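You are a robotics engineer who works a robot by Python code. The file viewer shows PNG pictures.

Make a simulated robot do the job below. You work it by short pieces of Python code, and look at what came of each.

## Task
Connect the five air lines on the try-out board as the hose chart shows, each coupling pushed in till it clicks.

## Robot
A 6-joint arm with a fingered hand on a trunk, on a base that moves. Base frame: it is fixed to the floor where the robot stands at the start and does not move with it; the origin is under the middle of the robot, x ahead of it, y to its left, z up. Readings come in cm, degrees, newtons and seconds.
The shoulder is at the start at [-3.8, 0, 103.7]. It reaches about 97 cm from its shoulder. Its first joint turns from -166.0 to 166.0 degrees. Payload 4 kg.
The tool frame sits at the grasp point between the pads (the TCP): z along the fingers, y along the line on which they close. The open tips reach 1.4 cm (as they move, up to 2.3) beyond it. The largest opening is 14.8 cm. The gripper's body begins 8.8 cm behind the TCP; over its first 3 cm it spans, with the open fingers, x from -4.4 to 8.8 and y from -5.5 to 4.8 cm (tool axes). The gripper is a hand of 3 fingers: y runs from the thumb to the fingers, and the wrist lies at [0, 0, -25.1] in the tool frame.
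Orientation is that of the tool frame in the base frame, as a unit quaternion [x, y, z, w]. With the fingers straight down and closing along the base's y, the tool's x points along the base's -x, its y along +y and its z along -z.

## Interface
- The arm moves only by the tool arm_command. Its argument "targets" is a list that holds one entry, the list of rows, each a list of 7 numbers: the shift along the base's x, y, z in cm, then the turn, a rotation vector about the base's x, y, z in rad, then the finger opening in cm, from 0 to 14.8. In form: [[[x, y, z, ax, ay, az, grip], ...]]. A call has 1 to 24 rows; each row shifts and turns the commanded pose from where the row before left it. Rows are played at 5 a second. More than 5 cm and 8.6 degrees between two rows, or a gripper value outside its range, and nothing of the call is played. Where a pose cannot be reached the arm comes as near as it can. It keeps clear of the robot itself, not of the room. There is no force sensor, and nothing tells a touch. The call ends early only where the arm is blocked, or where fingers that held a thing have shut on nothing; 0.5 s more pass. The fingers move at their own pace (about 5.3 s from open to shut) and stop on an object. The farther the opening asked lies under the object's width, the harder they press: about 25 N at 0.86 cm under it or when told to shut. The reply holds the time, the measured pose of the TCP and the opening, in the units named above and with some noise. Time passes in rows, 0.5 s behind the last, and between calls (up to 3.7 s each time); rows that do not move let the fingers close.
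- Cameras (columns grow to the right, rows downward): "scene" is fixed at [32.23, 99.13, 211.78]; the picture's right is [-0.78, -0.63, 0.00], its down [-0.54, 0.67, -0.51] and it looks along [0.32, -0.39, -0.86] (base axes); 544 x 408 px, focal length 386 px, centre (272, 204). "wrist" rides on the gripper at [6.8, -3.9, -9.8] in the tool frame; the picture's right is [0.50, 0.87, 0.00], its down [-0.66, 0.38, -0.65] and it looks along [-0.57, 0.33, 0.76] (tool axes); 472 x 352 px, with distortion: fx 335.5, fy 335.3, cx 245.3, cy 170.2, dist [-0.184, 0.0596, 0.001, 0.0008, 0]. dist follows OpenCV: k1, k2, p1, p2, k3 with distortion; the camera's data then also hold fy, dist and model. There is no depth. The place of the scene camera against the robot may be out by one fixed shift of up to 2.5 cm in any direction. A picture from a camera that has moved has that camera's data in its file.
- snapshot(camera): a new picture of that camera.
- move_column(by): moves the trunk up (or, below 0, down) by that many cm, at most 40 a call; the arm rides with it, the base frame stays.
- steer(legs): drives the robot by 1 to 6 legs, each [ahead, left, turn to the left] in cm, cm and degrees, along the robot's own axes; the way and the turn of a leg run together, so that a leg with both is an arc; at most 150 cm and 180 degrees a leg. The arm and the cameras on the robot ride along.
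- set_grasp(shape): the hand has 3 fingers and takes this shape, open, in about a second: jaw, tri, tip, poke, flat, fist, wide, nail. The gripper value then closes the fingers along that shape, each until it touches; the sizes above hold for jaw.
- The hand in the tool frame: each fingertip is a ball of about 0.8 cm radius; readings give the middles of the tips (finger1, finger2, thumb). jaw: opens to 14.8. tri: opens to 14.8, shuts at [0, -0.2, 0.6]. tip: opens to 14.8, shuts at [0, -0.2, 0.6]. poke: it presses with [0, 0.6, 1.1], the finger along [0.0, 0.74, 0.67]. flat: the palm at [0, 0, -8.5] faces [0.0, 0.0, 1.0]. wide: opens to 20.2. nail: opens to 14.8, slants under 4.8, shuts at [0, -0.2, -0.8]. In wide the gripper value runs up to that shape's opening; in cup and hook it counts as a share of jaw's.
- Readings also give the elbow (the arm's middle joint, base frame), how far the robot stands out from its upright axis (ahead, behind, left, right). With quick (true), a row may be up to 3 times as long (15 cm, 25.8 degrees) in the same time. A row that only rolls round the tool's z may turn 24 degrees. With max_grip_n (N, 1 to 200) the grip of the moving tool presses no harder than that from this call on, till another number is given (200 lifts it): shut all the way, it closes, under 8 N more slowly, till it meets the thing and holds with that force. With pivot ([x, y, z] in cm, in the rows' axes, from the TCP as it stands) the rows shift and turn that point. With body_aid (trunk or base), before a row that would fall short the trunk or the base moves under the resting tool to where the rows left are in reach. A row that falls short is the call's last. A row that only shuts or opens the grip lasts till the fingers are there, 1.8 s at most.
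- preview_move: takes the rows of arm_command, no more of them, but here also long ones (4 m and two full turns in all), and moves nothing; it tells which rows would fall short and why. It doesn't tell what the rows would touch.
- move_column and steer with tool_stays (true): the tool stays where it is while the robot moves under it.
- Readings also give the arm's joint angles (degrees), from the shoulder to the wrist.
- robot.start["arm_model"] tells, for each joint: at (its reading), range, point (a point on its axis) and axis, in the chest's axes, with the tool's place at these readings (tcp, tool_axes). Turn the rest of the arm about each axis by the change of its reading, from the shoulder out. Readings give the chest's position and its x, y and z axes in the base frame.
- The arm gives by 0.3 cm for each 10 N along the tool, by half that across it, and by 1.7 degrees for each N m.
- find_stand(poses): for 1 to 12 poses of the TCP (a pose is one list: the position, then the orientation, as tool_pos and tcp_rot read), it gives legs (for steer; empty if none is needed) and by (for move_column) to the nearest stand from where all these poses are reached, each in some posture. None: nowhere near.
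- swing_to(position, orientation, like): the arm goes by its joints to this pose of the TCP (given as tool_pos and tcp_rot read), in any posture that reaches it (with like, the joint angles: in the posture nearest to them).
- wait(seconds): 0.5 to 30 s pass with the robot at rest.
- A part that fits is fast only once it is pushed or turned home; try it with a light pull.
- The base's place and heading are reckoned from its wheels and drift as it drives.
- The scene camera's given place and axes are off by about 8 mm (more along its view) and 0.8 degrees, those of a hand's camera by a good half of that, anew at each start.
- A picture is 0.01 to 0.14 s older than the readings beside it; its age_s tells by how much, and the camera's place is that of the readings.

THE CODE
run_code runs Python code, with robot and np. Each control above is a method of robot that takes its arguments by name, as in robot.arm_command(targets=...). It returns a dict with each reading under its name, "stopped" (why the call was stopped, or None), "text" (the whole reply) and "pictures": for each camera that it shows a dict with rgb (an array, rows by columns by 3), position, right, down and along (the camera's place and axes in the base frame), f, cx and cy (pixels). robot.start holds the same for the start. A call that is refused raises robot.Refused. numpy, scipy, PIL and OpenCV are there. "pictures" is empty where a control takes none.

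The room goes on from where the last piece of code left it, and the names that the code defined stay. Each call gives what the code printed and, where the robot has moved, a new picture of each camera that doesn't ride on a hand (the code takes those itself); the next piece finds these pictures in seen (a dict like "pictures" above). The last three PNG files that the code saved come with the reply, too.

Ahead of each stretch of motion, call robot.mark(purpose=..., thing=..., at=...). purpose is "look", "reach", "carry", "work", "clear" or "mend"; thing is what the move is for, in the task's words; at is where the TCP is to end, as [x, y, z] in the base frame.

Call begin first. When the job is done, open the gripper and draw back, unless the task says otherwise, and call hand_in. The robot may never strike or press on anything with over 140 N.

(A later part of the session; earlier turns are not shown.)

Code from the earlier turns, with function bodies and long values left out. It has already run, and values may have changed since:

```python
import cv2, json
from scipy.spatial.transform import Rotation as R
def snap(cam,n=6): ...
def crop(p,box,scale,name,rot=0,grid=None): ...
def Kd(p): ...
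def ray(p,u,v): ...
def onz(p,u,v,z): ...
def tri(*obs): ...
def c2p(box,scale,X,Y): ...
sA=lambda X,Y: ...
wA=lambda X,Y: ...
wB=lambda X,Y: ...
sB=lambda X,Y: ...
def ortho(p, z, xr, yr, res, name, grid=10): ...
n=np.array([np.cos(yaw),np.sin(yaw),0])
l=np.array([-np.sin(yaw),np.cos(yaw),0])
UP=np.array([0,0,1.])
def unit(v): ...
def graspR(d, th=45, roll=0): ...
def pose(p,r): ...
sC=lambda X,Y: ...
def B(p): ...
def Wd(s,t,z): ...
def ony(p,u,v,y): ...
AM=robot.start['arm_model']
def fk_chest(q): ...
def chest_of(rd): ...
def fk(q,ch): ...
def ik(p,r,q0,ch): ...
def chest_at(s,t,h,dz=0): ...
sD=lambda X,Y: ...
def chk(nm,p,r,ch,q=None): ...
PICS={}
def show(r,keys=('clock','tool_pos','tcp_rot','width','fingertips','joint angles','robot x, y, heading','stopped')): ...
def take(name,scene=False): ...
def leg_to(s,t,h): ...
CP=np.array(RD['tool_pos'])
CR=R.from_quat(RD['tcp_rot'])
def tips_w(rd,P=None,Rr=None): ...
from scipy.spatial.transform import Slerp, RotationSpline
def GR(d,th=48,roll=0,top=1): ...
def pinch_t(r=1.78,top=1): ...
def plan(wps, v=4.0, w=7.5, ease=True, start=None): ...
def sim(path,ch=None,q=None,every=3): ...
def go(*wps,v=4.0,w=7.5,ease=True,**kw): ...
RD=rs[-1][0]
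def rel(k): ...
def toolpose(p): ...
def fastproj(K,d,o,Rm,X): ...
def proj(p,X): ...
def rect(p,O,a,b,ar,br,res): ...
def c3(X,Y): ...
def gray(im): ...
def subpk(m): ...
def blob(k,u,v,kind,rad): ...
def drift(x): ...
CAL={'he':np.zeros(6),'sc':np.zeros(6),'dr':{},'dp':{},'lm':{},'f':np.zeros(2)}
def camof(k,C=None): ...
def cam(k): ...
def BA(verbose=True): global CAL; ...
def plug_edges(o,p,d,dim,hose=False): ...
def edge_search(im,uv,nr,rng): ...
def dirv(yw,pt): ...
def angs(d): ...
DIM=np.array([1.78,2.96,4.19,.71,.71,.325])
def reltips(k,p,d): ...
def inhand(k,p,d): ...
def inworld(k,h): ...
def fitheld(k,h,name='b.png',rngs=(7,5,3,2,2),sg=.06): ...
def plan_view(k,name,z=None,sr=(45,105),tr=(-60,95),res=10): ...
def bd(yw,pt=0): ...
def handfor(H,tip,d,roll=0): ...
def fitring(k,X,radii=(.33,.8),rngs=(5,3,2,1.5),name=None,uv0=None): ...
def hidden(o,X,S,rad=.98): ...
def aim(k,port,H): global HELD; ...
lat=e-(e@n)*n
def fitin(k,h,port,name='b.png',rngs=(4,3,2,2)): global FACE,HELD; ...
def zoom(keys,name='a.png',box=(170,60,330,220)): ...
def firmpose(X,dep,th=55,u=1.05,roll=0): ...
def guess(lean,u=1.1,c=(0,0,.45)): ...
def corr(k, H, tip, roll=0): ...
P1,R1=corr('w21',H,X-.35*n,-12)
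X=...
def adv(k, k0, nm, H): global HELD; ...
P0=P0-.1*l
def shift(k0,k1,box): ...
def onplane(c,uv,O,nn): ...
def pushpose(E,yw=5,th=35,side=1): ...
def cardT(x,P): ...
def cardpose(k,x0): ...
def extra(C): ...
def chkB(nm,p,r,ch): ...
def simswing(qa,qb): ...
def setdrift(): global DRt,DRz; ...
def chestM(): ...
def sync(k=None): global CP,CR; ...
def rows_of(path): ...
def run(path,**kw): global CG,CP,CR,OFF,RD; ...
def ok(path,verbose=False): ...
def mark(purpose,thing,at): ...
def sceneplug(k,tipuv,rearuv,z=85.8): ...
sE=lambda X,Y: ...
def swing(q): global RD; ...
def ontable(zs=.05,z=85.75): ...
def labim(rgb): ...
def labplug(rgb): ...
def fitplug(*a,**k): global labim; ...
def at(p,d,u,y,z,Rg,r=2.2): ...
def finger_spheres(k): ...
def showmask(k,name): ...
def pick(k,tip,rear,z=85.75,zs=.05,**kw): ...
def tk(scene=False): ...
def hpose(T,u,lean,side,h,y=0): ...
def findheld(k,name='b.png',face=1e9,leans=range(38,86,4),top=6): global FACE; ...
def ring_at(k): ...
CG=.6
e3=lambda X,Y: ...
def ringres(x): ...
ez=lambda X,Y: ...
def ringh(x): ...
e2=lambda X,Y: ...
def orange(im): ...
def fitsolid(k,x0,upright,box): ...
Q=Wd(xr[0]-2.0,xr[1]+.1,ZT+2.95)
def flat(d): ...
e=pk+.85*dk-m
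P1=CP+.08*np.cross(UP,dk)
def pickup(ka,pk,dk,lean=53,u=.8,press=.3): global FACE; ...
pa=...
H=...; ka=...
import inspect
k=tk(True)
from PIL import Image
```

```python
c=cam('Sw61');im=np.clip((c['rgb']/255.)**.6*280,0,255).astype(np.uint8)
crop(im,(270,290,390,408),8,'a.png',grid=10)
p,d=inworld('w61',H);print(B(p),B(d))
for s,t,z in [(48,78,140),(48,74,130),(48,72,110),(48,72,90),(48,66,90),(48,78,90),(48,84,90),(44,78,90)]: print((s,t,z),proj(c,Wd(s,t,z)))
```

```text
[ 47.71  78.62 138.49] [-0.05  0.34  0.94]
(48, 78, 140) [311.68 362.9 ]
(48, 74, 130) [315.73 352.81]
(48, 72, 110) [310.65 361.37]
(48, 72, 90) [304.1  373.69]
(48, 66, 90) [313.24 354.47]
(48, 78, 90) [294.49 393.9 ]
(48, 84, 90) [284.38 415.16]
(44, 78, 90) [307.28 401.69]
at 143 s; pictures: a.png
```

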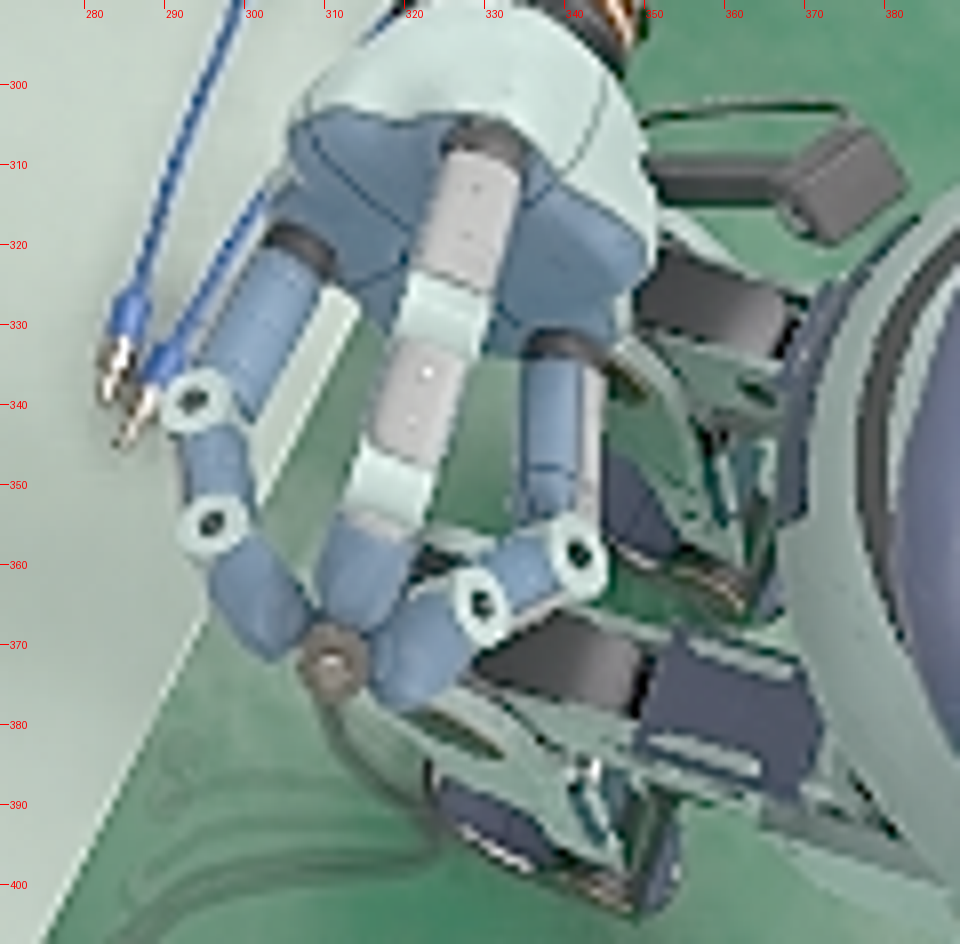

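```python
XB=CAL['lm']['B'];print(B(XB))
Pend,Rend=handfor(H,XB-3.0*n+2.5*UP,n);print(B(Pend))
E=Wd(51,76,85.4);hd=flat(Pend-E)
def arc(el,r=43.5): return E+r*(np.cos(np.radians(el))*hd+np.sin(np.radians(el))*UP)
wps=[(Wd(47,79,129),GR(bd(62,66),40),None),(arc(76),GR(bd(20,60),40),None),(arc(55),GR(bd(-6,42),40),None),(arc(33),GR(bd(-4,18),40),None),(Pend,Rend,None)]
for w in wps: print(B(w[0]),np.linalg.norm(w[0]-E))
pa=plan(wps,v=3.0,w=6.5);print(len(pa),ok(pa,True))
```

```text
[91.28 60.62 94.14]
[85.27 60.61 97.8 ]
[ 47.  79. 129.] 43.885760788665834
[ 60.6   71.69 127.61] 43.49999999999999
[ 73.76  65.78 121.03] 43.5
[ 84.28  61.06 109.09] 43.50000000000001
[85.27 60.61 97.8 ] 39.557324419887436
q min [-71. -37. 109. -70. -85. -52.] max [-19.  12. 154. 124. -18. 125.] maxstep 21.0
would fall short: row 4, 5, 6, 7, 8, 9, 10, 11, 12, 13, 14 (row 4: joint 3 at its end (1 is at the shoulder); short by 1.8 cm and 6.0 degrees; another posture of the arm reaches the last pose; with body_aid the robot looks for a place from which the rows are in reach)
2 tcp [ 47.  79. 134.] q [-29. -32. 142. -59. -69. 108.] wr [ 45.  55. 126.] el [ 17.  39. 139.]  
3 tcp [ 47.  79. 132.] q [-35. -34. 147. -50. -61.  98.] wr [ 42.  56. 124.] el [ 17.  36. 139.] LIMIT [3] 
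4 tcp [ 47.  79. 130.] q [-43. -36. 151. -37. -54.  85.] wr [ 39.  56. 123.] el [ 17.  34. 138.] LIMIT [3] 
5 tcp [ 47.  79. 129.] q [-53. -37. 153. -19. -49.  68.] wr [ 37.  57. 122.] el [ 19.  31. 137.] LIMIT [3] 
6 tcp [ 47.  79. 129.] q [-63. -37. 154.   2. -48.  49.] wr [ 35.  58. 122.] el [ 22.  29. 137.] LIMIT [3] 
7 tcp [ 48.  78. 129.] q [-69. -36. 154.  18. -51.  35.] wr [ 33.  59. 122.] el [ 24.  29. 137.] LIMIT [3] 
8 tcp [ 50.  77. 128.] q [-71. -35. 153.  27. -54.  27.] wr [ 33.  60. 122.] el [ 25.  29. 137.] LIMIT [3] 
9 tcp [ 53.  76. 128.] q [-70. -34. 152.  33. -56.  23.] wr [ 34.  60. 123.] el [ 25.  30. 137.] LIMIT [3] 
10 tcp [ 55.  75. 128.] q [-68. -32. 150.  37. -58.  20.] wr [ 35.  61. 123.] el [ 25.  31. 138.] LIMIT [3] 
11 tcp [ 58.  73. 128.] q [-65. -30. 149.  40. -60.  18.] wr [ 36.  62. 123.] el [ 25.  33. 139.] LIMIT [3] 
12 tcp [ 60.  72. 128.] q [-63. -27. 146.  44. -63.  16.] wr [ 37.  63. 123.] el [ 25.  34. 139.] LIMIT [3] 
14 tcp [ 65.  70. 126.] q [-58. -23. 140.  53. -61.  12.] wr [ 41.  65. 125.] el [ 26.  37. 140.]  
17 tcp [ 72.  66. 122.] q [-49. -13. 130.  66. -60.   7.] wr [ 47.  68. 125.] el [ 29.  43. 141.]  
20 tcp [ 79.  63. 117.] q [-36.  -7. 123.  72. -44.   1.] wr [ 55.  66. 125.] el [ 31.  46. 141.]  
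23 tcp [ 84.  61. 110.] q [-26.   0. 116.  83. -28. -10.] wr [ 62.  63. 123.] el [ 36.  48. 140.]  
26 tcp [ 85.  61. 101.] q [-20.   8. 111. 110. -19. -39.] wr [ 67.  61. 119.] el [ 40.  50. 138.]  
28 tcp [85. 61. 98.] q [-19.  12. 109. 124. -18. -52.] wr [ 69.  61. 117.] el [ 42.  50. 137.]  
29 False
at 147 s; pictures: scene
```

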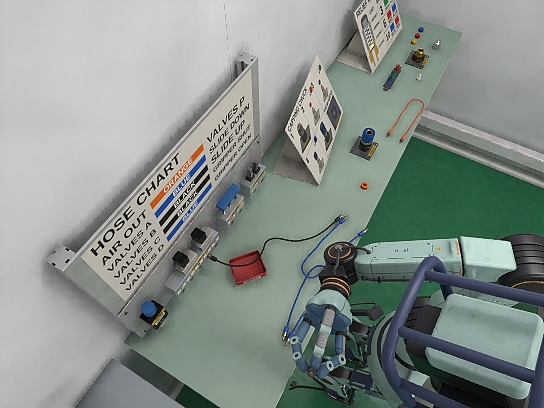

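```python
print(AM['range'])
wps=[(Wd(47.5,81,129),GR(bd(96,56),40),None),(Wd(57,77,127.5),GR(bd(72,52),40),None),(Wd(69,70.5,123.5),GR(bd(36,46),40),None),(Wd(78.5,64.5,116),GR(bd(6,32),40),None),(Wd(83.5,61.3,107),GR(bd(0,14),40),None),(Pend,Rend,None)]
for w in wps: print(B(w[0]),np.linalg.norm(w[0]-E))
pa=plan(wps,v=3.0,w=6.5);print(len(pa),ok(pa,True))
```

```text
[[-164.0, 164.0], [-84.0, 118.0], [0.0, 0.0], [2.0, 147.0], [-164.0, 164.0], [-115.0, 115.0], [-172.0, 172.0]]
[ 47.5  81.  129. ] 44.02510647346579
[ 57.   77.  127.5] 42.537160224913926
[ 69.   70.5 123.5] 42.49541151700969
[ 78.5  64.5 116. ] 42.71838011910095
[ 83.5  61.3 107. ] 41.70011990390435
[85.27 60.61 97.8 ] 39.557324419887436
q min [-31. -27. 109. -78. -85. -52.] max [-18.  12. 138. 124. -18. 125.] maxstep 18.0
2 tcp [ 48.  80. 134.] q [-24. -23. 132. -73. -81. 117.] wr [ 51.  56. 128.] el [ 22.  42. 141.]  
5 tcp [ 49.  80. 128.] q [-24. -26. 137. -75. -68. 115.] wr [ 48.  55. 126.] el [ 20.  41. 141.]  
8 tcp [ 58.  77. 127.] q [-18. -26. 136. -70. -58. 113.] wr [ 49.  53. 127.] el [ 19.  43. 141.]  
11 tcp [ 64.  73. 126.] q [-20. -27. 138. -53. -40. 101.] wr [ 48.  54. 126.] el [ 19.  42. 140.]  
14 tcp [ 70.  70. 123.] q [-26. -23. 137. -13. -27.  67.] wr [ 49.  56. 125.] el [ 22.  42. 141.]  
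17 tcp [ 76.  66. 119.] q [-30. -15. 131.  37. -26.  25.] wr [ 52.  60. 125.] el [ 27.  44. 141.]  
20 tcp [ 81.  63. 113.] q [-27.  -6. 122.  67. -25.   1.] wr [ 58.  61. 123.] el [ 32.  47. 141.]  
23 tcp [ 84.  61. 104.] q [-22.   4. 114.  99. -19. -28.] wr [ 65.  61. 121.] el [ 38.  49. 139.]  
26 tcp [85. 61. 98.] q [-19.  12. 109. 124. -18. -52.] wr [ 69.  61. 117.] el [ 42.  50. 137.]  
27 True
at 151 s; pictures: scene
```

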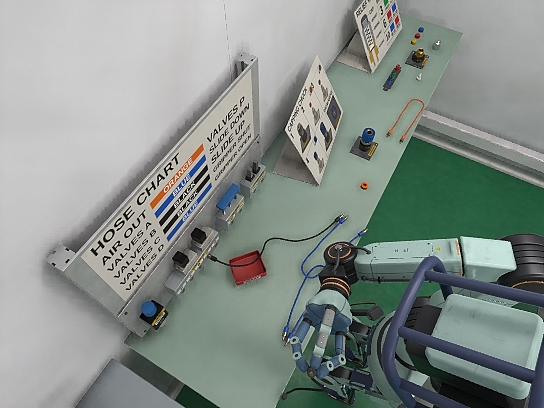

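```python
k=tk(True)
ims=[np.clip((x/255.)**.7*280,0,255).astype(np.uint8)[310:408,270:370] for x in (cam('Sw61')['rgb'],seen['scene']['rgb'],cam('S'+k)['rgb'])]
Image.fromarray(np.hstack(ims)).resize((1500,490),Image.BICUBIC).save('a.png');zoom(['w61',k],'b.png',box=(90,60,330,300))
```

```text
at 155 s; pictures: a.png, b.png
```

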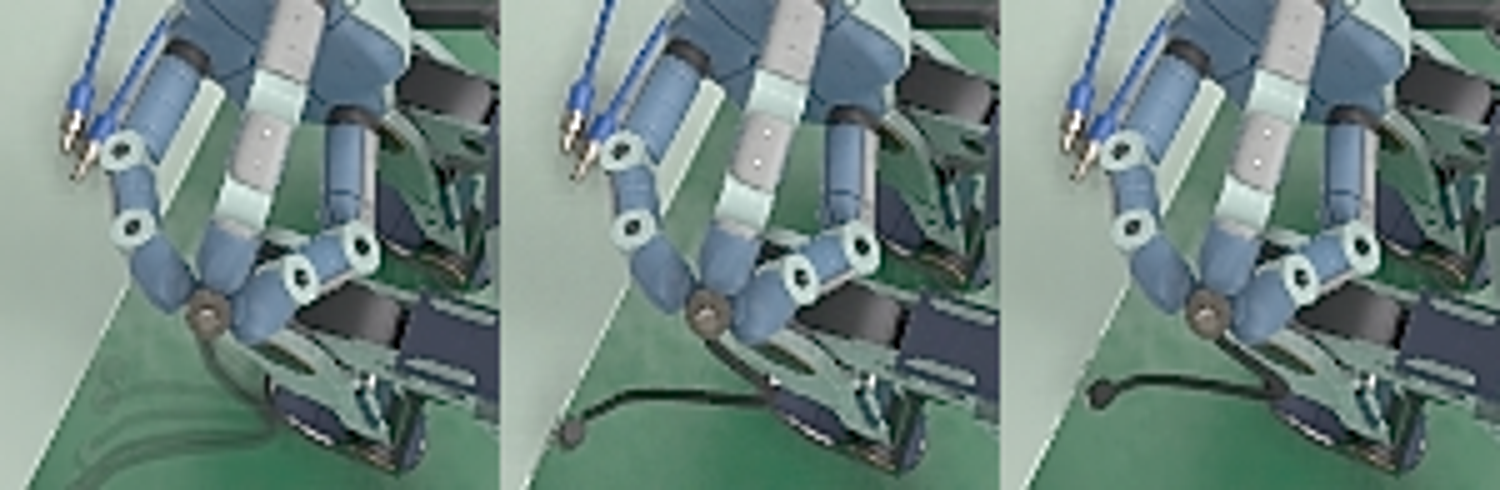

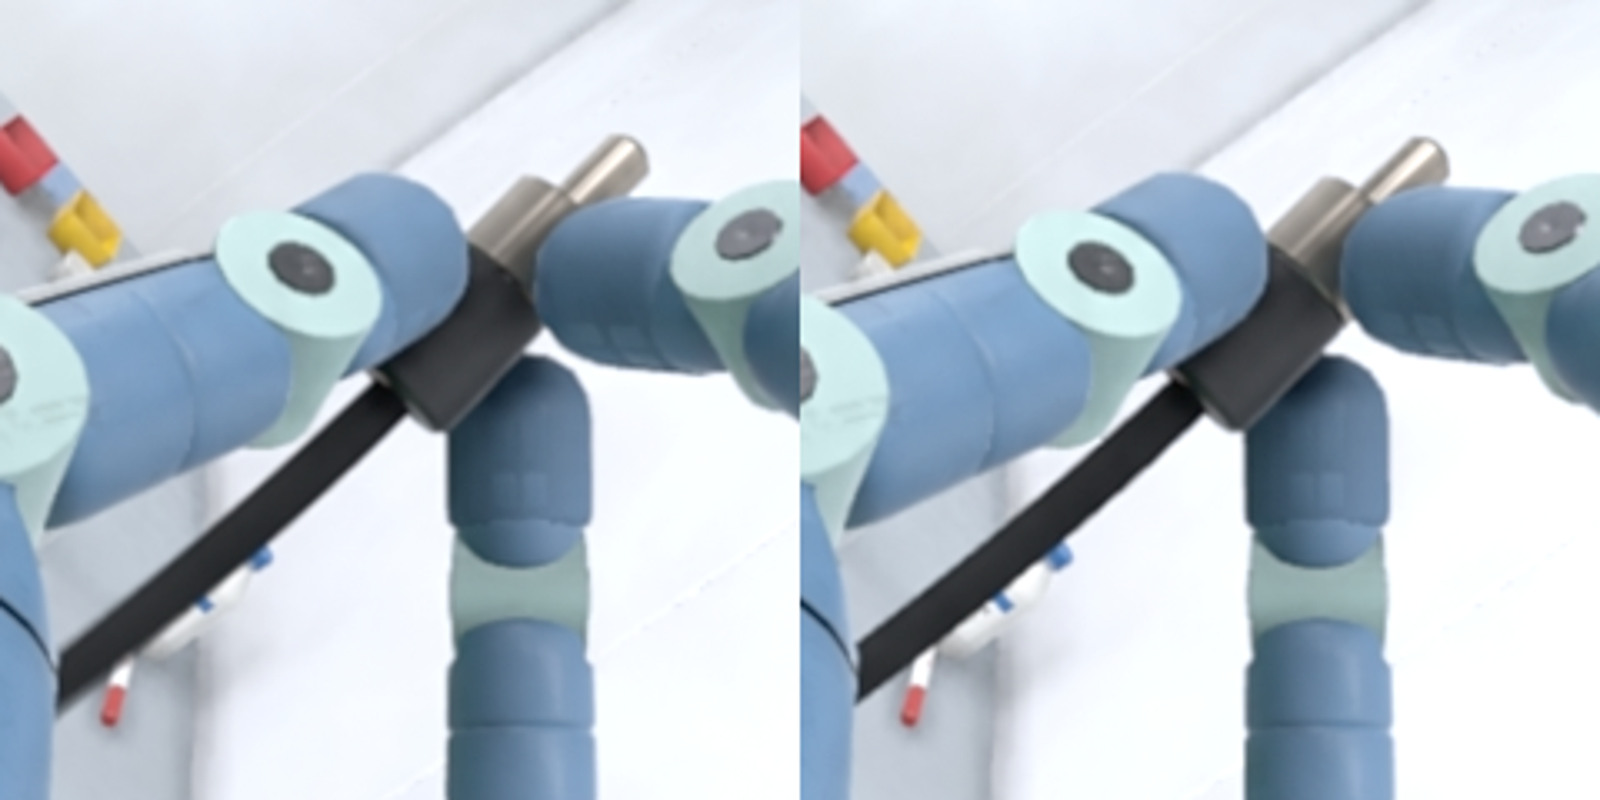

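```python
wps=[(Wd(46,79,136),GR(bd(98,67),40),None),(Wd(46.5,80,129),GR(bd(96,58),40),None),(Wd(57,77,126.5),GR(bd(72,52),40),None),(Wd(69,70.5,122.5),GR(bd(36,46),40),None),(Wd(78.5,64.5,115),GR(bd(6,32),40),None),(Wd(83,61.3,106.5),GR(bd(0,14),40),None),(Pend,Rend,None)]
pa=plan(wps,v=2.6,w=6);print(len(pa));assert ok(pa)
mark('carry','black hose to VALVES B',Pend);run(pa)
k=tk(True);H=findheld(k)
Image.fromarray(cam(k)['rgb']).resize((944,704),Image.BICUBIC).save('w.png')
crop(cam('S'+k),(130,190,400,408),4,'s.png')
```

```text
30
q min [-30. -27. 109. -76. -85. -52.] max [-18.  12. 139. 124. -17. 125.] maxstep 15.0
t 158.8 cmd [ 66.72  71.87 123.5 ] off [ 0.02 -0.16 -0.11] rot 0.35 w 1.51 tips [[0.88, 0.47, 0.3], [-1.29, 0.72, 0.59], [-0.03, -1.57, 0.58]] q [-22. -25. 139. -38. -36.  87.]
t 162.3 cmd [85.27 60.61 97.8 ] off [0.14 0.03 0.07] rot 0.08 w 1.52 tips [[1.08, 0.54, 0.35], [-1.29, 0.72, 0.59], [0.04, -1.58, 0.59]] q [-19.  12. 109. 124. -18. -53.]
search [ 0.95 37.32 -3.89 -0.29 -0.01] 0.9581796038370609
fit rear [84.27 60.67 96.51] yaw/pitch [6.8  3.85] sd [0.02 0.03 0.05 0.44 0.61] n [45] med 0.54 []
tips rel. plug (along,left,up) [[2.39, 0.15, 1.72], [1.0, -1.24, 0.36], [0.9, 1.41, 0.37]]
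in hand [-1.5  -0.88  0.32] [0.68 0.44 0.59] tip [1.34 0.96 2.79] lean 36.2 side -2.3
at 164 s; pictures: scene, b.png, w.png, s.png
```

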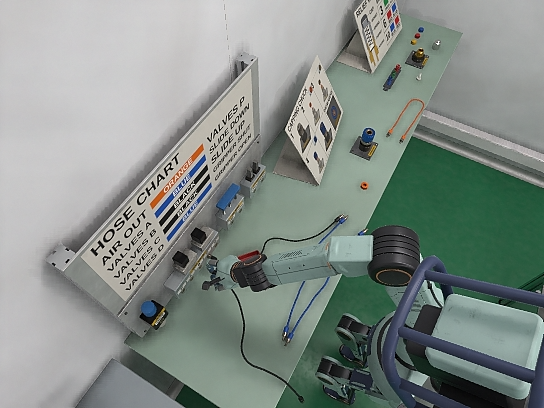

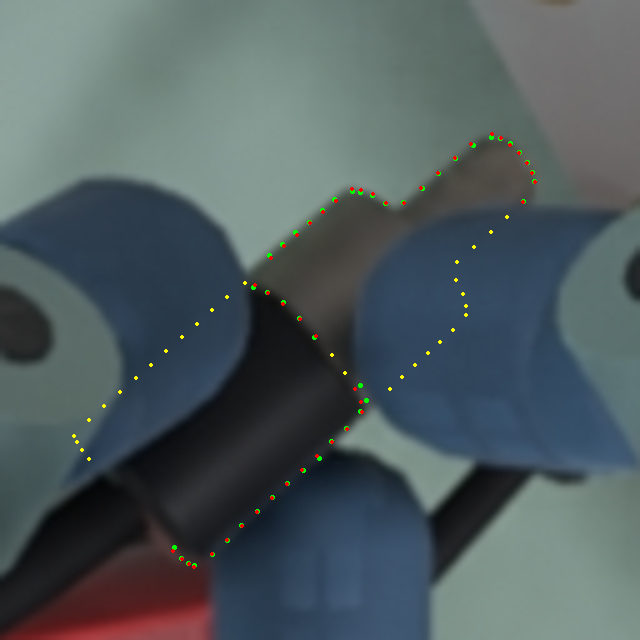

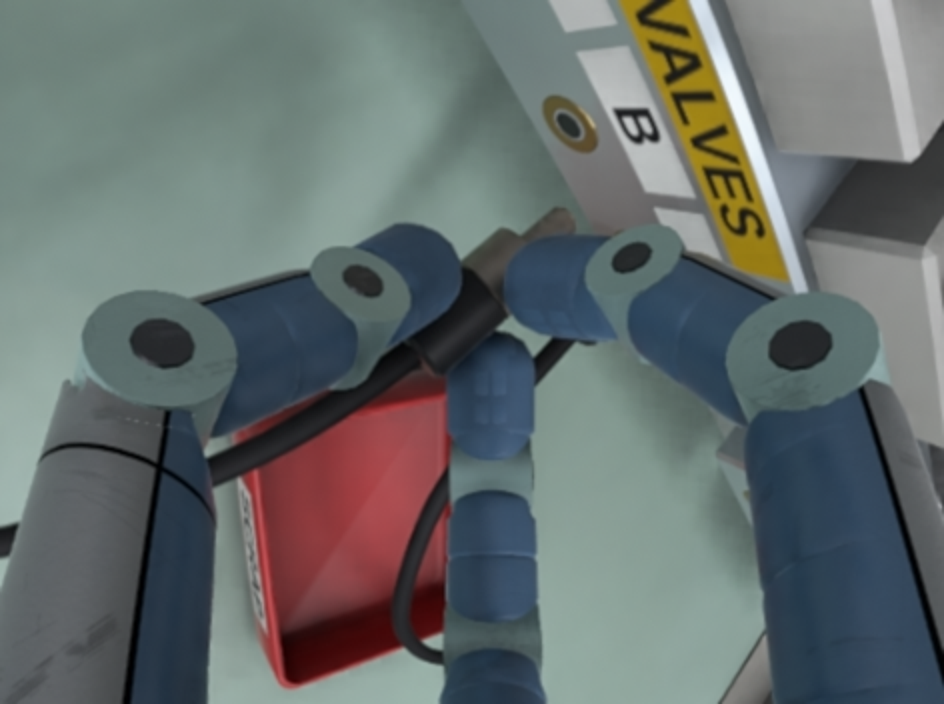

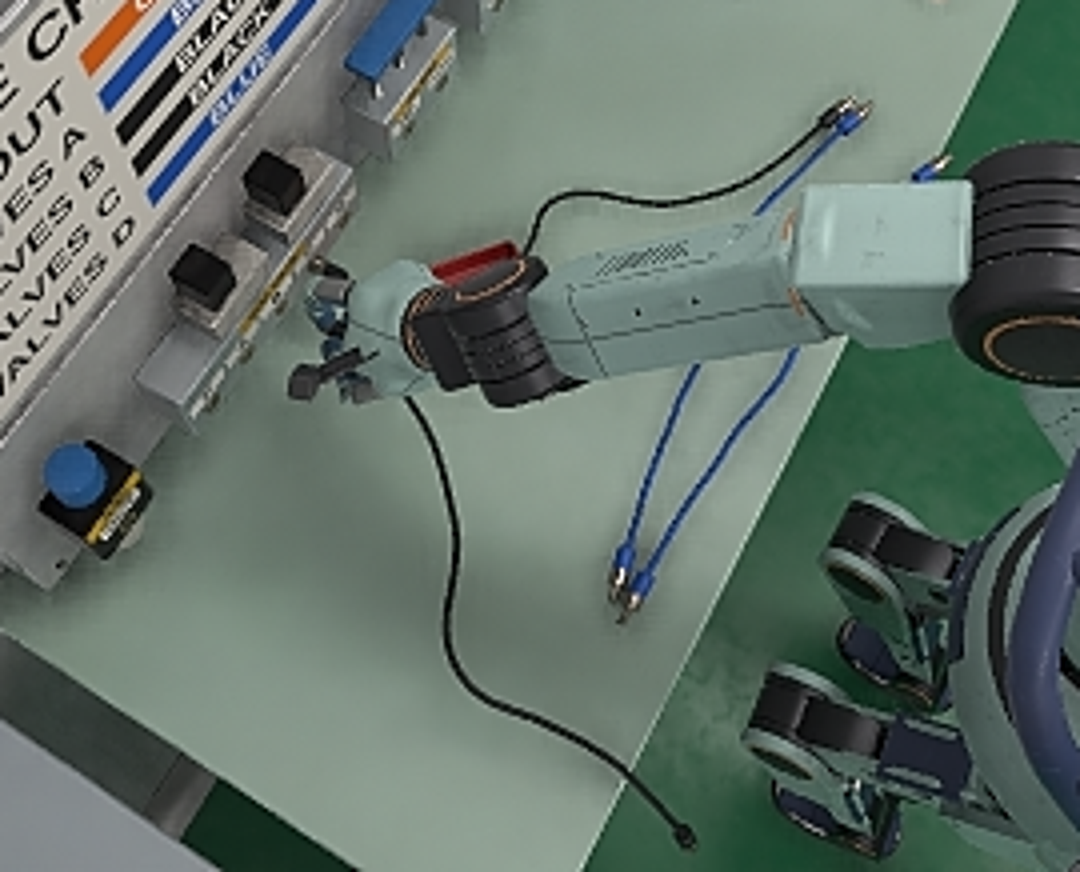

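```python
S=finger_spheres(k);p,d=inworld(k,H)
try:
    SS=np.array([np.r_[s[0],s[1]] for s in S])
except Exception: SS=np.array(S)
print(SS.shape)
def corrd(k,H,tip,d,roll=0):
    c=cam(k);P1,R1=handfor(H,tip,d,roll);return CP+(P1-c['P']),R1*c['Rt'].inv()*CR
dI=bd(0,8)
c=cam(k);P1,R1=handfor(H,XB+.3*n,dI);Q=P1+(R1*c['Rt'].inv()).apply(SS[:,:3]-c['P']);gap=(XB-Q)@n-SS[:,3];print('min gap',gap.min(),B(Q[gap.argmin()]-XB));assert gap.min()>0
e,X=aim(k,XB,H)
P1,R1=corrd(k,H,X-.7*n,dI);mark('carry','black hose to VALVES B',P1+n)
pa=plan([(P1-.6*n+.1*UP,R1,None),(P1,R1,None)],v=1.2,w=4);assert ok(pa);run(pa)
k=tk();FACE=1e9;H=fitheld(k,H,rngs=(4,3,2,2));e,X=aim(k,XB,H);ka=k
assert abs(e@l)<.35 and abs(e[2])<.35
lat=e-(e@n)*n;P0=CP.copy()
run([(P0+lat+.4*(e@n)*n,CR,CG),(P0+e-.1*n,CR,CG),(P0+e+.15*n,CR,CG),(P0+e+.35*n,CR,CG)])
k=tk();H,dep=fitin(k,H,XB);zoom([ka,k])
```

```text
(66, 2)
Traceback (most recent call last):
  File "code84", line 9, in <module>
    c=cam(k);P1,R1=handfor(H,XB+.3*n,dI);Q=P1+(R1*c['Rt'].inv()).apply(SS[:,:3]-c['P']);gap=(XB-Q)@n-SS[:,3];print('min gap',gap.min(),B(Q[gap.argmin()]-XB));assert gap.min()>0
                                                                       ~~~~~~~~^~~~~~~
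ValueError: operands could not be broadcast together with shapes (66,2) (3,)
at 164 s; pictures: none, as the robot has not moved
```

```python
SS=np.array(S);print(SS.shape)
c=cam(k);P1,R1=handfor(H,XB+.3*n,dI);Q=P1+(R1*c['Rt'].inv()).apply(SS[:,:3]-c['P']);gap=(XB-Q)@n-SS[:,3];print('min gap',gap.min(),B(Q[gap.argmin()]-XB));assert gap.min()>0
e,X=aim(k,XB,H)
P1,R1=corrd(k,H,X-.7*n,dI);mark('carry','black hose to VALVES B',P1+n)
pa=plan([(P1-.6*n+.1*UP,R1,None),(P1,R1,None)],v=1.2,w=4);assert ok(pa);run(pa)
k=tk();FACE=1e9;H=fitheld(k,H,rngs=(4,3,2,2));e,X=aim(k,XB,H);ka=k
assert abs(e@l)<.35 and abs(e[2])<.35
lat=e-(e@n)*n;P0=CP.copy()
run([(P0+lat+.4*(e@n)*n,CR,CG),(P0+e-.1*n,CR,CG),(P0+e+.15*n,CR,CG),(P0+e+.35*n,CR,CG)])
k=tk();H,dep=fitin(k,H,XB);zoom([ka,k])
```

```text
(66, 3)
Traceback (most recent call last):
  File "code85", line 2, in <module>
    c=cam(k);P1,R1=handfor(H,XB+.3*n,dI);Q=P1+(R1*c['Rt'].inv()).apply(SS[:,:3]-c['P']);gap=(XB-Q)@n-SS[:,3];print('min gap',gap.min(),B(Q[gap.argmin()]-XB));assert gap.min()>0
                                                                                                     ~~^^^^^
IndexError: index 3 is out of bounds for axis 1 with size 3
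at 164 s; pictures: none, as the robot has not moved
```

```python
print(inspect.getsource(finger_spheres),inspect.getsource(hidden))
gap=(XB-Q)@n;print(gap.min(),B(Q[gap.argmin()]-XB))
```

```text
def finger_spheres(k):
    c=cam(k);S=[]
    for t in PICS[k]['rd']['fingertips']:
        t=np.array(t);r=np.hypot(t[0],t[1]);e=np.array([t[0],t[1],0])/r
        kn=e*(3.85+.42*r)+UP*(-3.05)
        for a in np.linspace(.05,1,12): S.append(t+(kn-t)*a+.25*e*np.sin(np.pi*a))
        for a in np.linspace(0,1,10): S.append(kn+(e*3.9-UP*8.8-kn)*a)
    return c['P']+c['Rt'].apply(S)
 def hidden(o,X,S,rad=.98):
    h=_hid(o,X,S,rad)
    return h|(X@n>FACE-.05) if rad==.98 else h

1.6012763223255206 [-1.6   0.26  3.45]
at 164 s; pictures: none, as the robot has not moved
```

```python
e,X=aim(k,XB,H)
P1,R1=corrd(k,H,X-.7*n,dI);mark('carry','black hose to VALVES B',P1+n)
pa=plan([(P1-.6*n+.1*UP,R1,None),(P1,R1,None)],v=1.2,w=4);assert ok(pa);run(pa)
k=tk();FACE=1e9;H=fitheld(k,H,rngs=(4,3,2,2));e,X=aim(k,XB,H);ka=k
assert abs(e@l)<.35 and abs(e[2])<.35
lat=e-(e@n)*n;P0=CP.copy()
run([(P0+lat+.4*(e@n)*n,CR,CG),(P0+e-.1*n,CR,CG),(P0+e+.15*n,CR,CG),(P0+e+.35*n,CR,CG)])
k=tk();H,dep=fitin(k,H,XB);zoom([ka,k])
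```

```text
ring w63 [91.28 60.72 94.38] [0.5  0.86] 64 0.06 [284.29  62.  ]
port - tip [ 2.84  0.23 -2.4 ] dir [ 1.   -0.04  0.07]
q min [-19.  12. 109.  90. -18. -53.] max [-18.  16. 111. 124. -13. -21.] maxstep 12.0
t 165.5 cmd [87.33 60.72 95.17] off [ 0.04  0.1  -0.13] rot 0.17 w 1.53 tips [[1.08, 0.54, 0.35], [-1.29, 0.72, 0.59], [-0.07, -1.47, 0.64]] q [-18.  16. 110.  91. -13. -22.]
fit rear [86.32 60.83 93.65] yaw/pitch [ 9.35 12.38] sd [0.03 0.03 0.05 0.48 0.7 ] n [40] med 0.57 []
tips rel. plug (along,left,up) [[2.56, 0.09, 1.49], [1.08, -1.3, 0.25], [0.97, 1.2, 0.2]]
in hand [-1.49 -0.95  0.27] [0.72 0.46 0.53] tip [1.51 0.98 2.47] lean 31.7 side -2.4
ring w64 [91.28 60.71 94.16] [0.51 0.86] 53 0.13 [292.3   98.19]
port - tip [ 0.87 -0.13 -0.39] dir [0.98 0.   0.21]
Traceback (most recent call last):
  File "code87", line 5, in <module>
    assert abs(e@l)<.35 and abs(e[2])<.35
           ^^^^^^^^^^^^^^^^^^^^^^^^^^^^^^
AssertionError
at 166 s; pictures: scene, b.png
```

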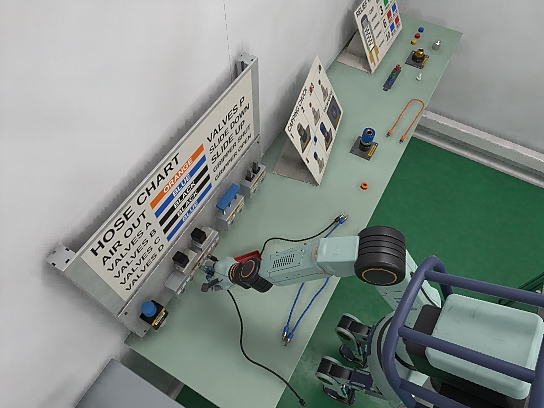

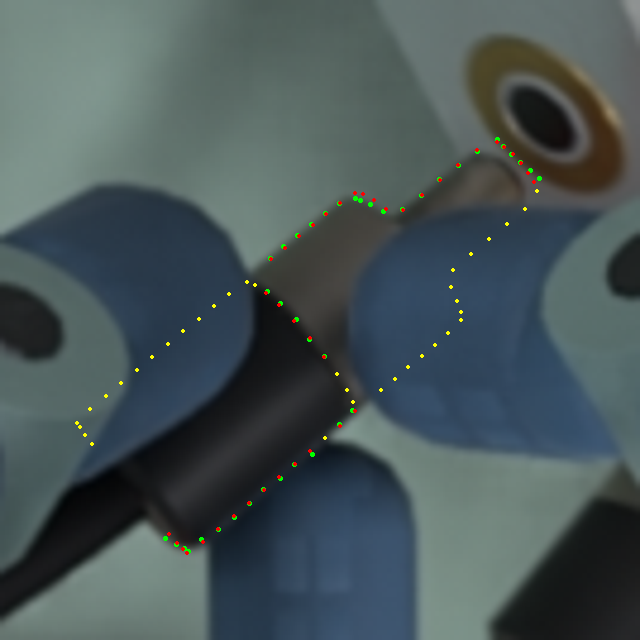

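```python
H63=(np.array([-1.5,-.88,.32]),unit([.68,.44,.59]))
FACE=1e9;H=fitheld(k,H63,rngs=(1.5,1.5,1.5));e,X=aim(k,XB,H);e63,_=aim(k,XB,H63);zoom(['w63',k])
```

```text
fit rear [86.33 60.8  93.63] yaw/pitch [ 9.59 12.1 ] sd [0.03 0.03 0.05 0.46 0.67] n [43] med 0.53 []
tips rel. plug (along,left,up) [[2.55, 0.11, 1.53], [1.06, -1.28, 0.28], [0.96, 1.22, 0.22]]
in hand [-1.5  -0.93  0.29] [0.72 0.46 0.53] tip [1.49 0.98 2.51] lean 32.0 side -2.1
ring w64 [91.28 60.71 94.16] [0.51 0.86] 53 0.13 [292.3   98.19]
port - tip [ 0.85 -0.12 -0.35] dir [0.98 0.01 0.21]
ring w64 [91.28 60.71 94.15] [0.52 0.86] 56 0.14 [292.28  98.23]
port - tip [ 0.76 -0.07 -0.06] dir [0.99 0.   0.14]
at 166 s; pictures: b.png, a.png
```

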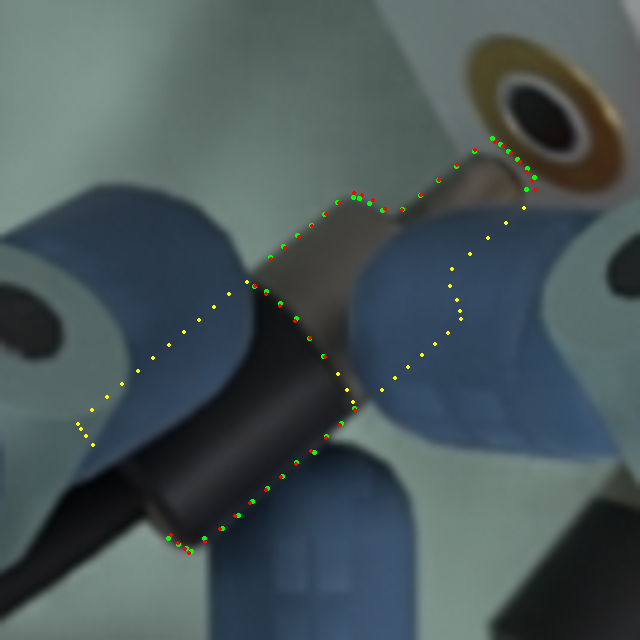

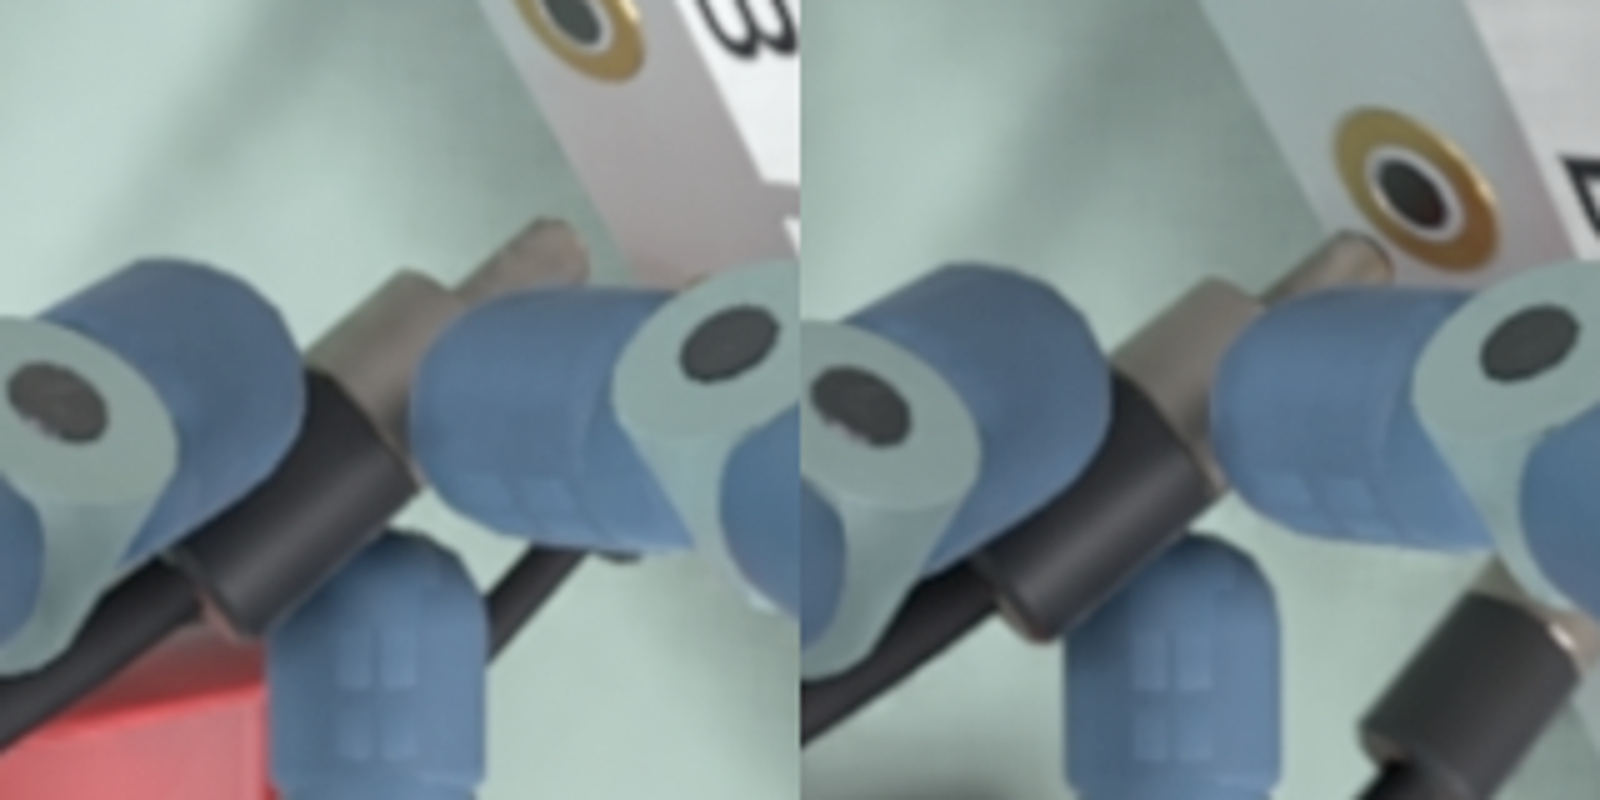

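```python
def noring(k,X,h):
    # copy of picture k with the port ring painted out (outside the plug's outline)
    c=cam(k);th=np.linspace(0,2*np.pi,48);rg=proj(c,X+.97*(np.outer(np.cos(th),l)+np.outer(np.sin(th),UP)))
    m=np.zeros((352,472),np.uint8);cv2.fillPoly(m,[(rg*8).round().astype(np.int32)],1,shift=3)
    ro=proj(c,X+1.12*(np.outer(np.cos(th),l)+np.outer(np.sin(th),UP))).round().astype(int)
    p,d=inworld(k,h);a=unit(np.cross(UP,d));b=np.cross(d,a);pm=np.zeros_like(m)
    pts=proj(c,np.vstack([p+u*d+.33*(np.outer(np.cos(th),a)+np.outer(np.sin(th),b)) for u in(2.9,DIM[2]-.04)]));cv2.fillConvexPoly(pm,cv2.convexHull((pts*8).round().astype(np.int32)),1,shift=3)
    tp=proj(c,p+DIM[2]*d);ro=ro[cv2.dilate(pm,np.ones((5,5)))[ro[:,1],ro[:,0]]==0];ro=ro[np.argsort(np.linalg.norm(ro-tp,axis=1))[:24]]
    im=c['rgb'].copy();im[(m>0)&(pm==0)]=np.median(im[ro[:,1],ro[:,0]],axis=0)
    PICS[k+'n']={**PICS[k],'rgb':im};return k+'n'
kn=noring(k,X,H63);FACE=1e9;H=fitheld(kn,H63,rngs=(3,2,1.5));e,X=aim(k,XB,H)
```

```text
fit rear [86.34 60.79 93.61] yaw/pitch [7.75 9.15] sd [0.03 0.03 0.05 0.44 0.61] n [41] med 0.54 []
tips rel. plug (along,left,up) [[2.46, 0.19, 1.68], [1.08, -1.24, 0.35], [0.91, 1.26, 0.3]]
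in hand [-1.52 -0.92  0.31] [0.67 0.47 0.57] tip [1.3  1.04 2.71] lean 34.9 side -3.9
ring w64 [91.28 60.7  94.15] [0.52 0.86] 60 0.22 [292.27  98.25]
port - tip [ 0.81  0.02 -0.12] dir [ 0.99 -0.03  0.16]
at 166 s; pictures: b.png
```

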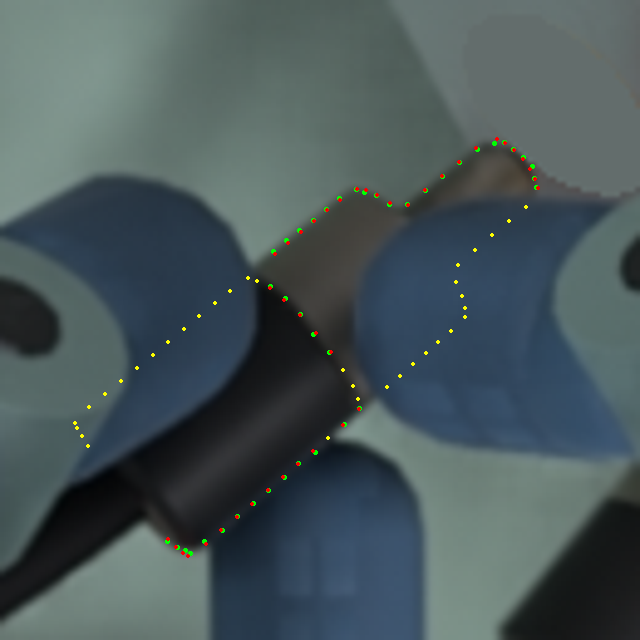

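```python
def enter(e,deep=.35):
    lat=e-(e@n)*n;P0=CP.copy()
    run([(P0+lat+.4*(e@n)*n,CR,CG),(P0+e-.12*n,CR,CG),(P0+e+.45*deep*n,CR,CG),(P0+e+deep*n,CR,CG)])
ka=k;mark('work','black hose into VALVES B',CP+e+1.2*n);enter(e,.38)
k=tk();H,dep=fitin(k,H,XB,rngs=(2,2,1.5));zoom([ka,k])
```

```text
t 167.5 cmd [88.52 60.74 95.05] off [-0.1   0.01 -0.11] rot 0.18 w 1.6 tips [[1.08, 0.54, 0.35], [-1.42, 0.71, 0.63], [-0.07, -1.47, 0.64]] q [-17.  18. 108.  94. -12. -26.]
ring w65 [91.28 60.63 94.2 ] [0.5  0.88] 26 0.04 [281.47 114.57]
fit rear [87.34 60.74 93.39] yaw/pitch [ 8.26 10.92] sd [0.03 0.03 0.05 0.59 0.93] n [36] med 0.51 []
tips rel. plug (along,left,up) [[2.55, 0.18, 1.65], [1.06, -1.31, 0.27], [0.97, 1.26, 0.32]]
DEPTH 0.17 rear rel. port [-3.94  0.11 -0.81]
at 167 s; pictures: scene, b.png, a.png
```

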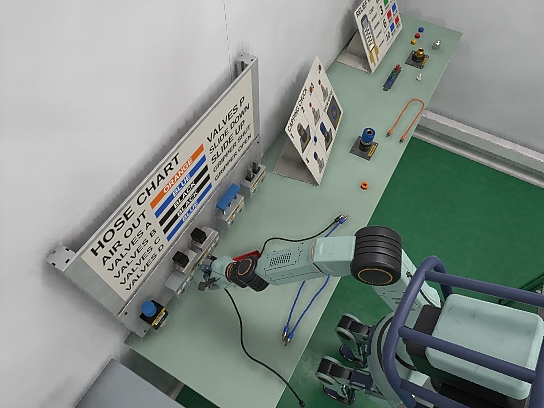

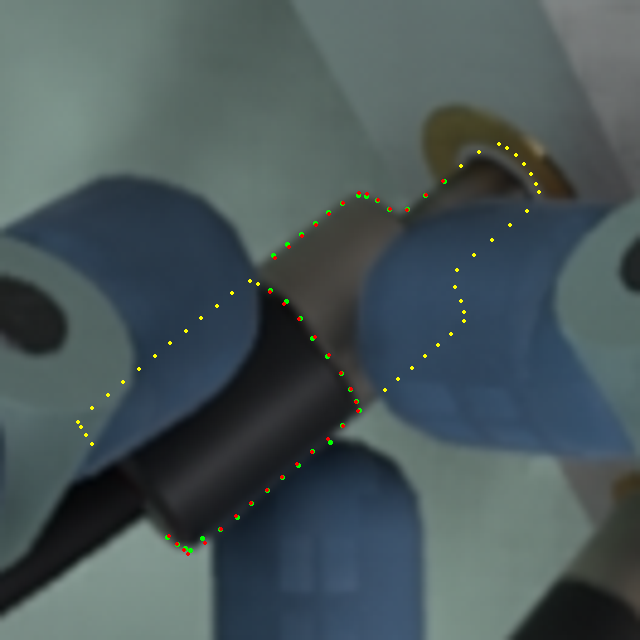

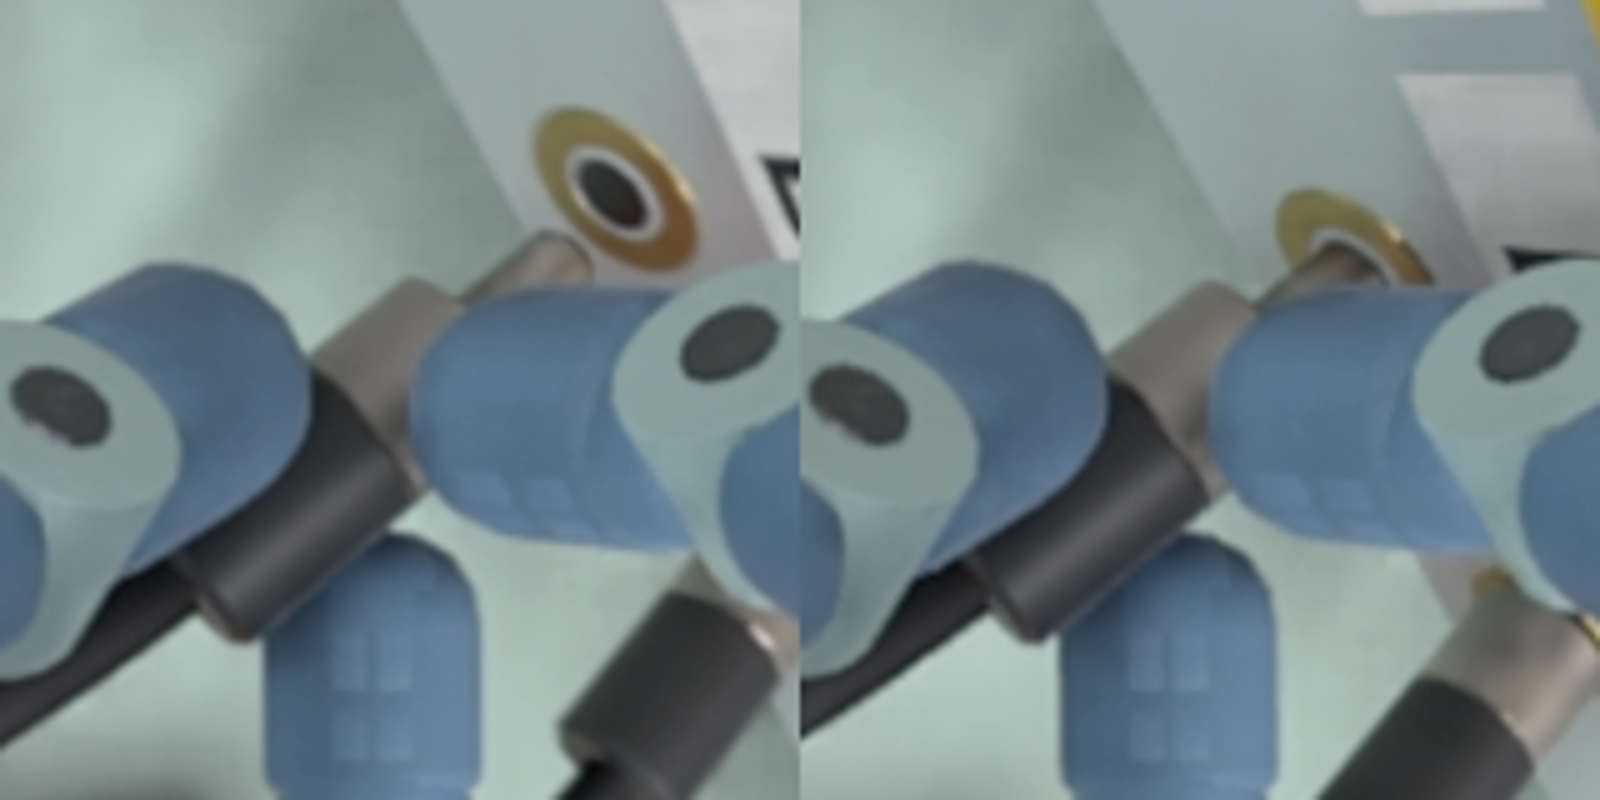

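```python
def leanback(k,H,X,lean=66,fwd=.2,pitch=2):
    c=cam(k);T=np.array(PICS[k]['rd']['fingertips']);p,d=inworld(k,H);mt=(T[1]+T[2])/2;M=c['P']+c['Rt'].apply(mt);u=(M-p)@d;A=p+u*d
    piv=c['Rt'].inv().apply((M+A)/2-c['P']);dv=X-A;dv=(dv@l)*l+(dv[2]-np.tan(np.radians(pitch))*(dv@n))*UP+fwd*n;print('shift',B(dv))
    Q0=CP+CR.apply(piv);R1=GR(n,lean);N=int(np.ceil(np.degrees((R1*CR.inv()).magnitude())/3.5))+1;sl=Slerp([0,1],R.concatenate([CR,R1]));pa=[(Q0+.6*dv-CR.apply(piv),CR,CG)]
    for i in range(1,N+1):
        a=i/N;r=sl(.5*a+.5*(3*a*a-2*a**3));pa.append((Q0+dv-r.apply(piv),r,CG))
    assert ok(pa);run(pa)
ka=k;leanback(k,H,XB,fwd=.22)
k=tk();dd=bd(0,3);H,dep=fitin(k,inhand(k,XB+.25*n-DIM[2]*dd,dd),XB,rngs=(5,3,2,2));zoom([ka,k])
```

```text
shift [ 0.22 -0.1   0.46]
q min [-20.  17. 107.  30. -40. -29.] max [-17.  21. 120.  97. -12.  41.] maxstep 17.0
t 169.6 cmd [88.29 60.63 95.48] off [ 0.05 -0.   -0.01] rot 0.40 w 1.26 tips [[1.22, 0.72, 0.47], [-1.35, 0.69, 0.63], [-0.06, -1.4, 0.59]] q [-19.  21. 120.  30. -40.  42.]
ring w66 [91.28 60.64 94.17] [0.51 0.85] 40 0.55 [245.83 116.64]
fit rear [86.94 61.47 94.81] yaw/pitch [-1.82 -8.04] sd [0.14 0.14 0.18 1.62 1.84] n [20] med 0.74 []
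tips rel. plug (along,left,up) [[2.25, -0.4, 2.1], [2.05, -1.77, -0.07], [1.55, 0.63, -0.04]]
DEPTH -0.26 rear rel. port [-4.34  0.83  0.65]
at 170 s; pictures: scene, b.png, a.png
```

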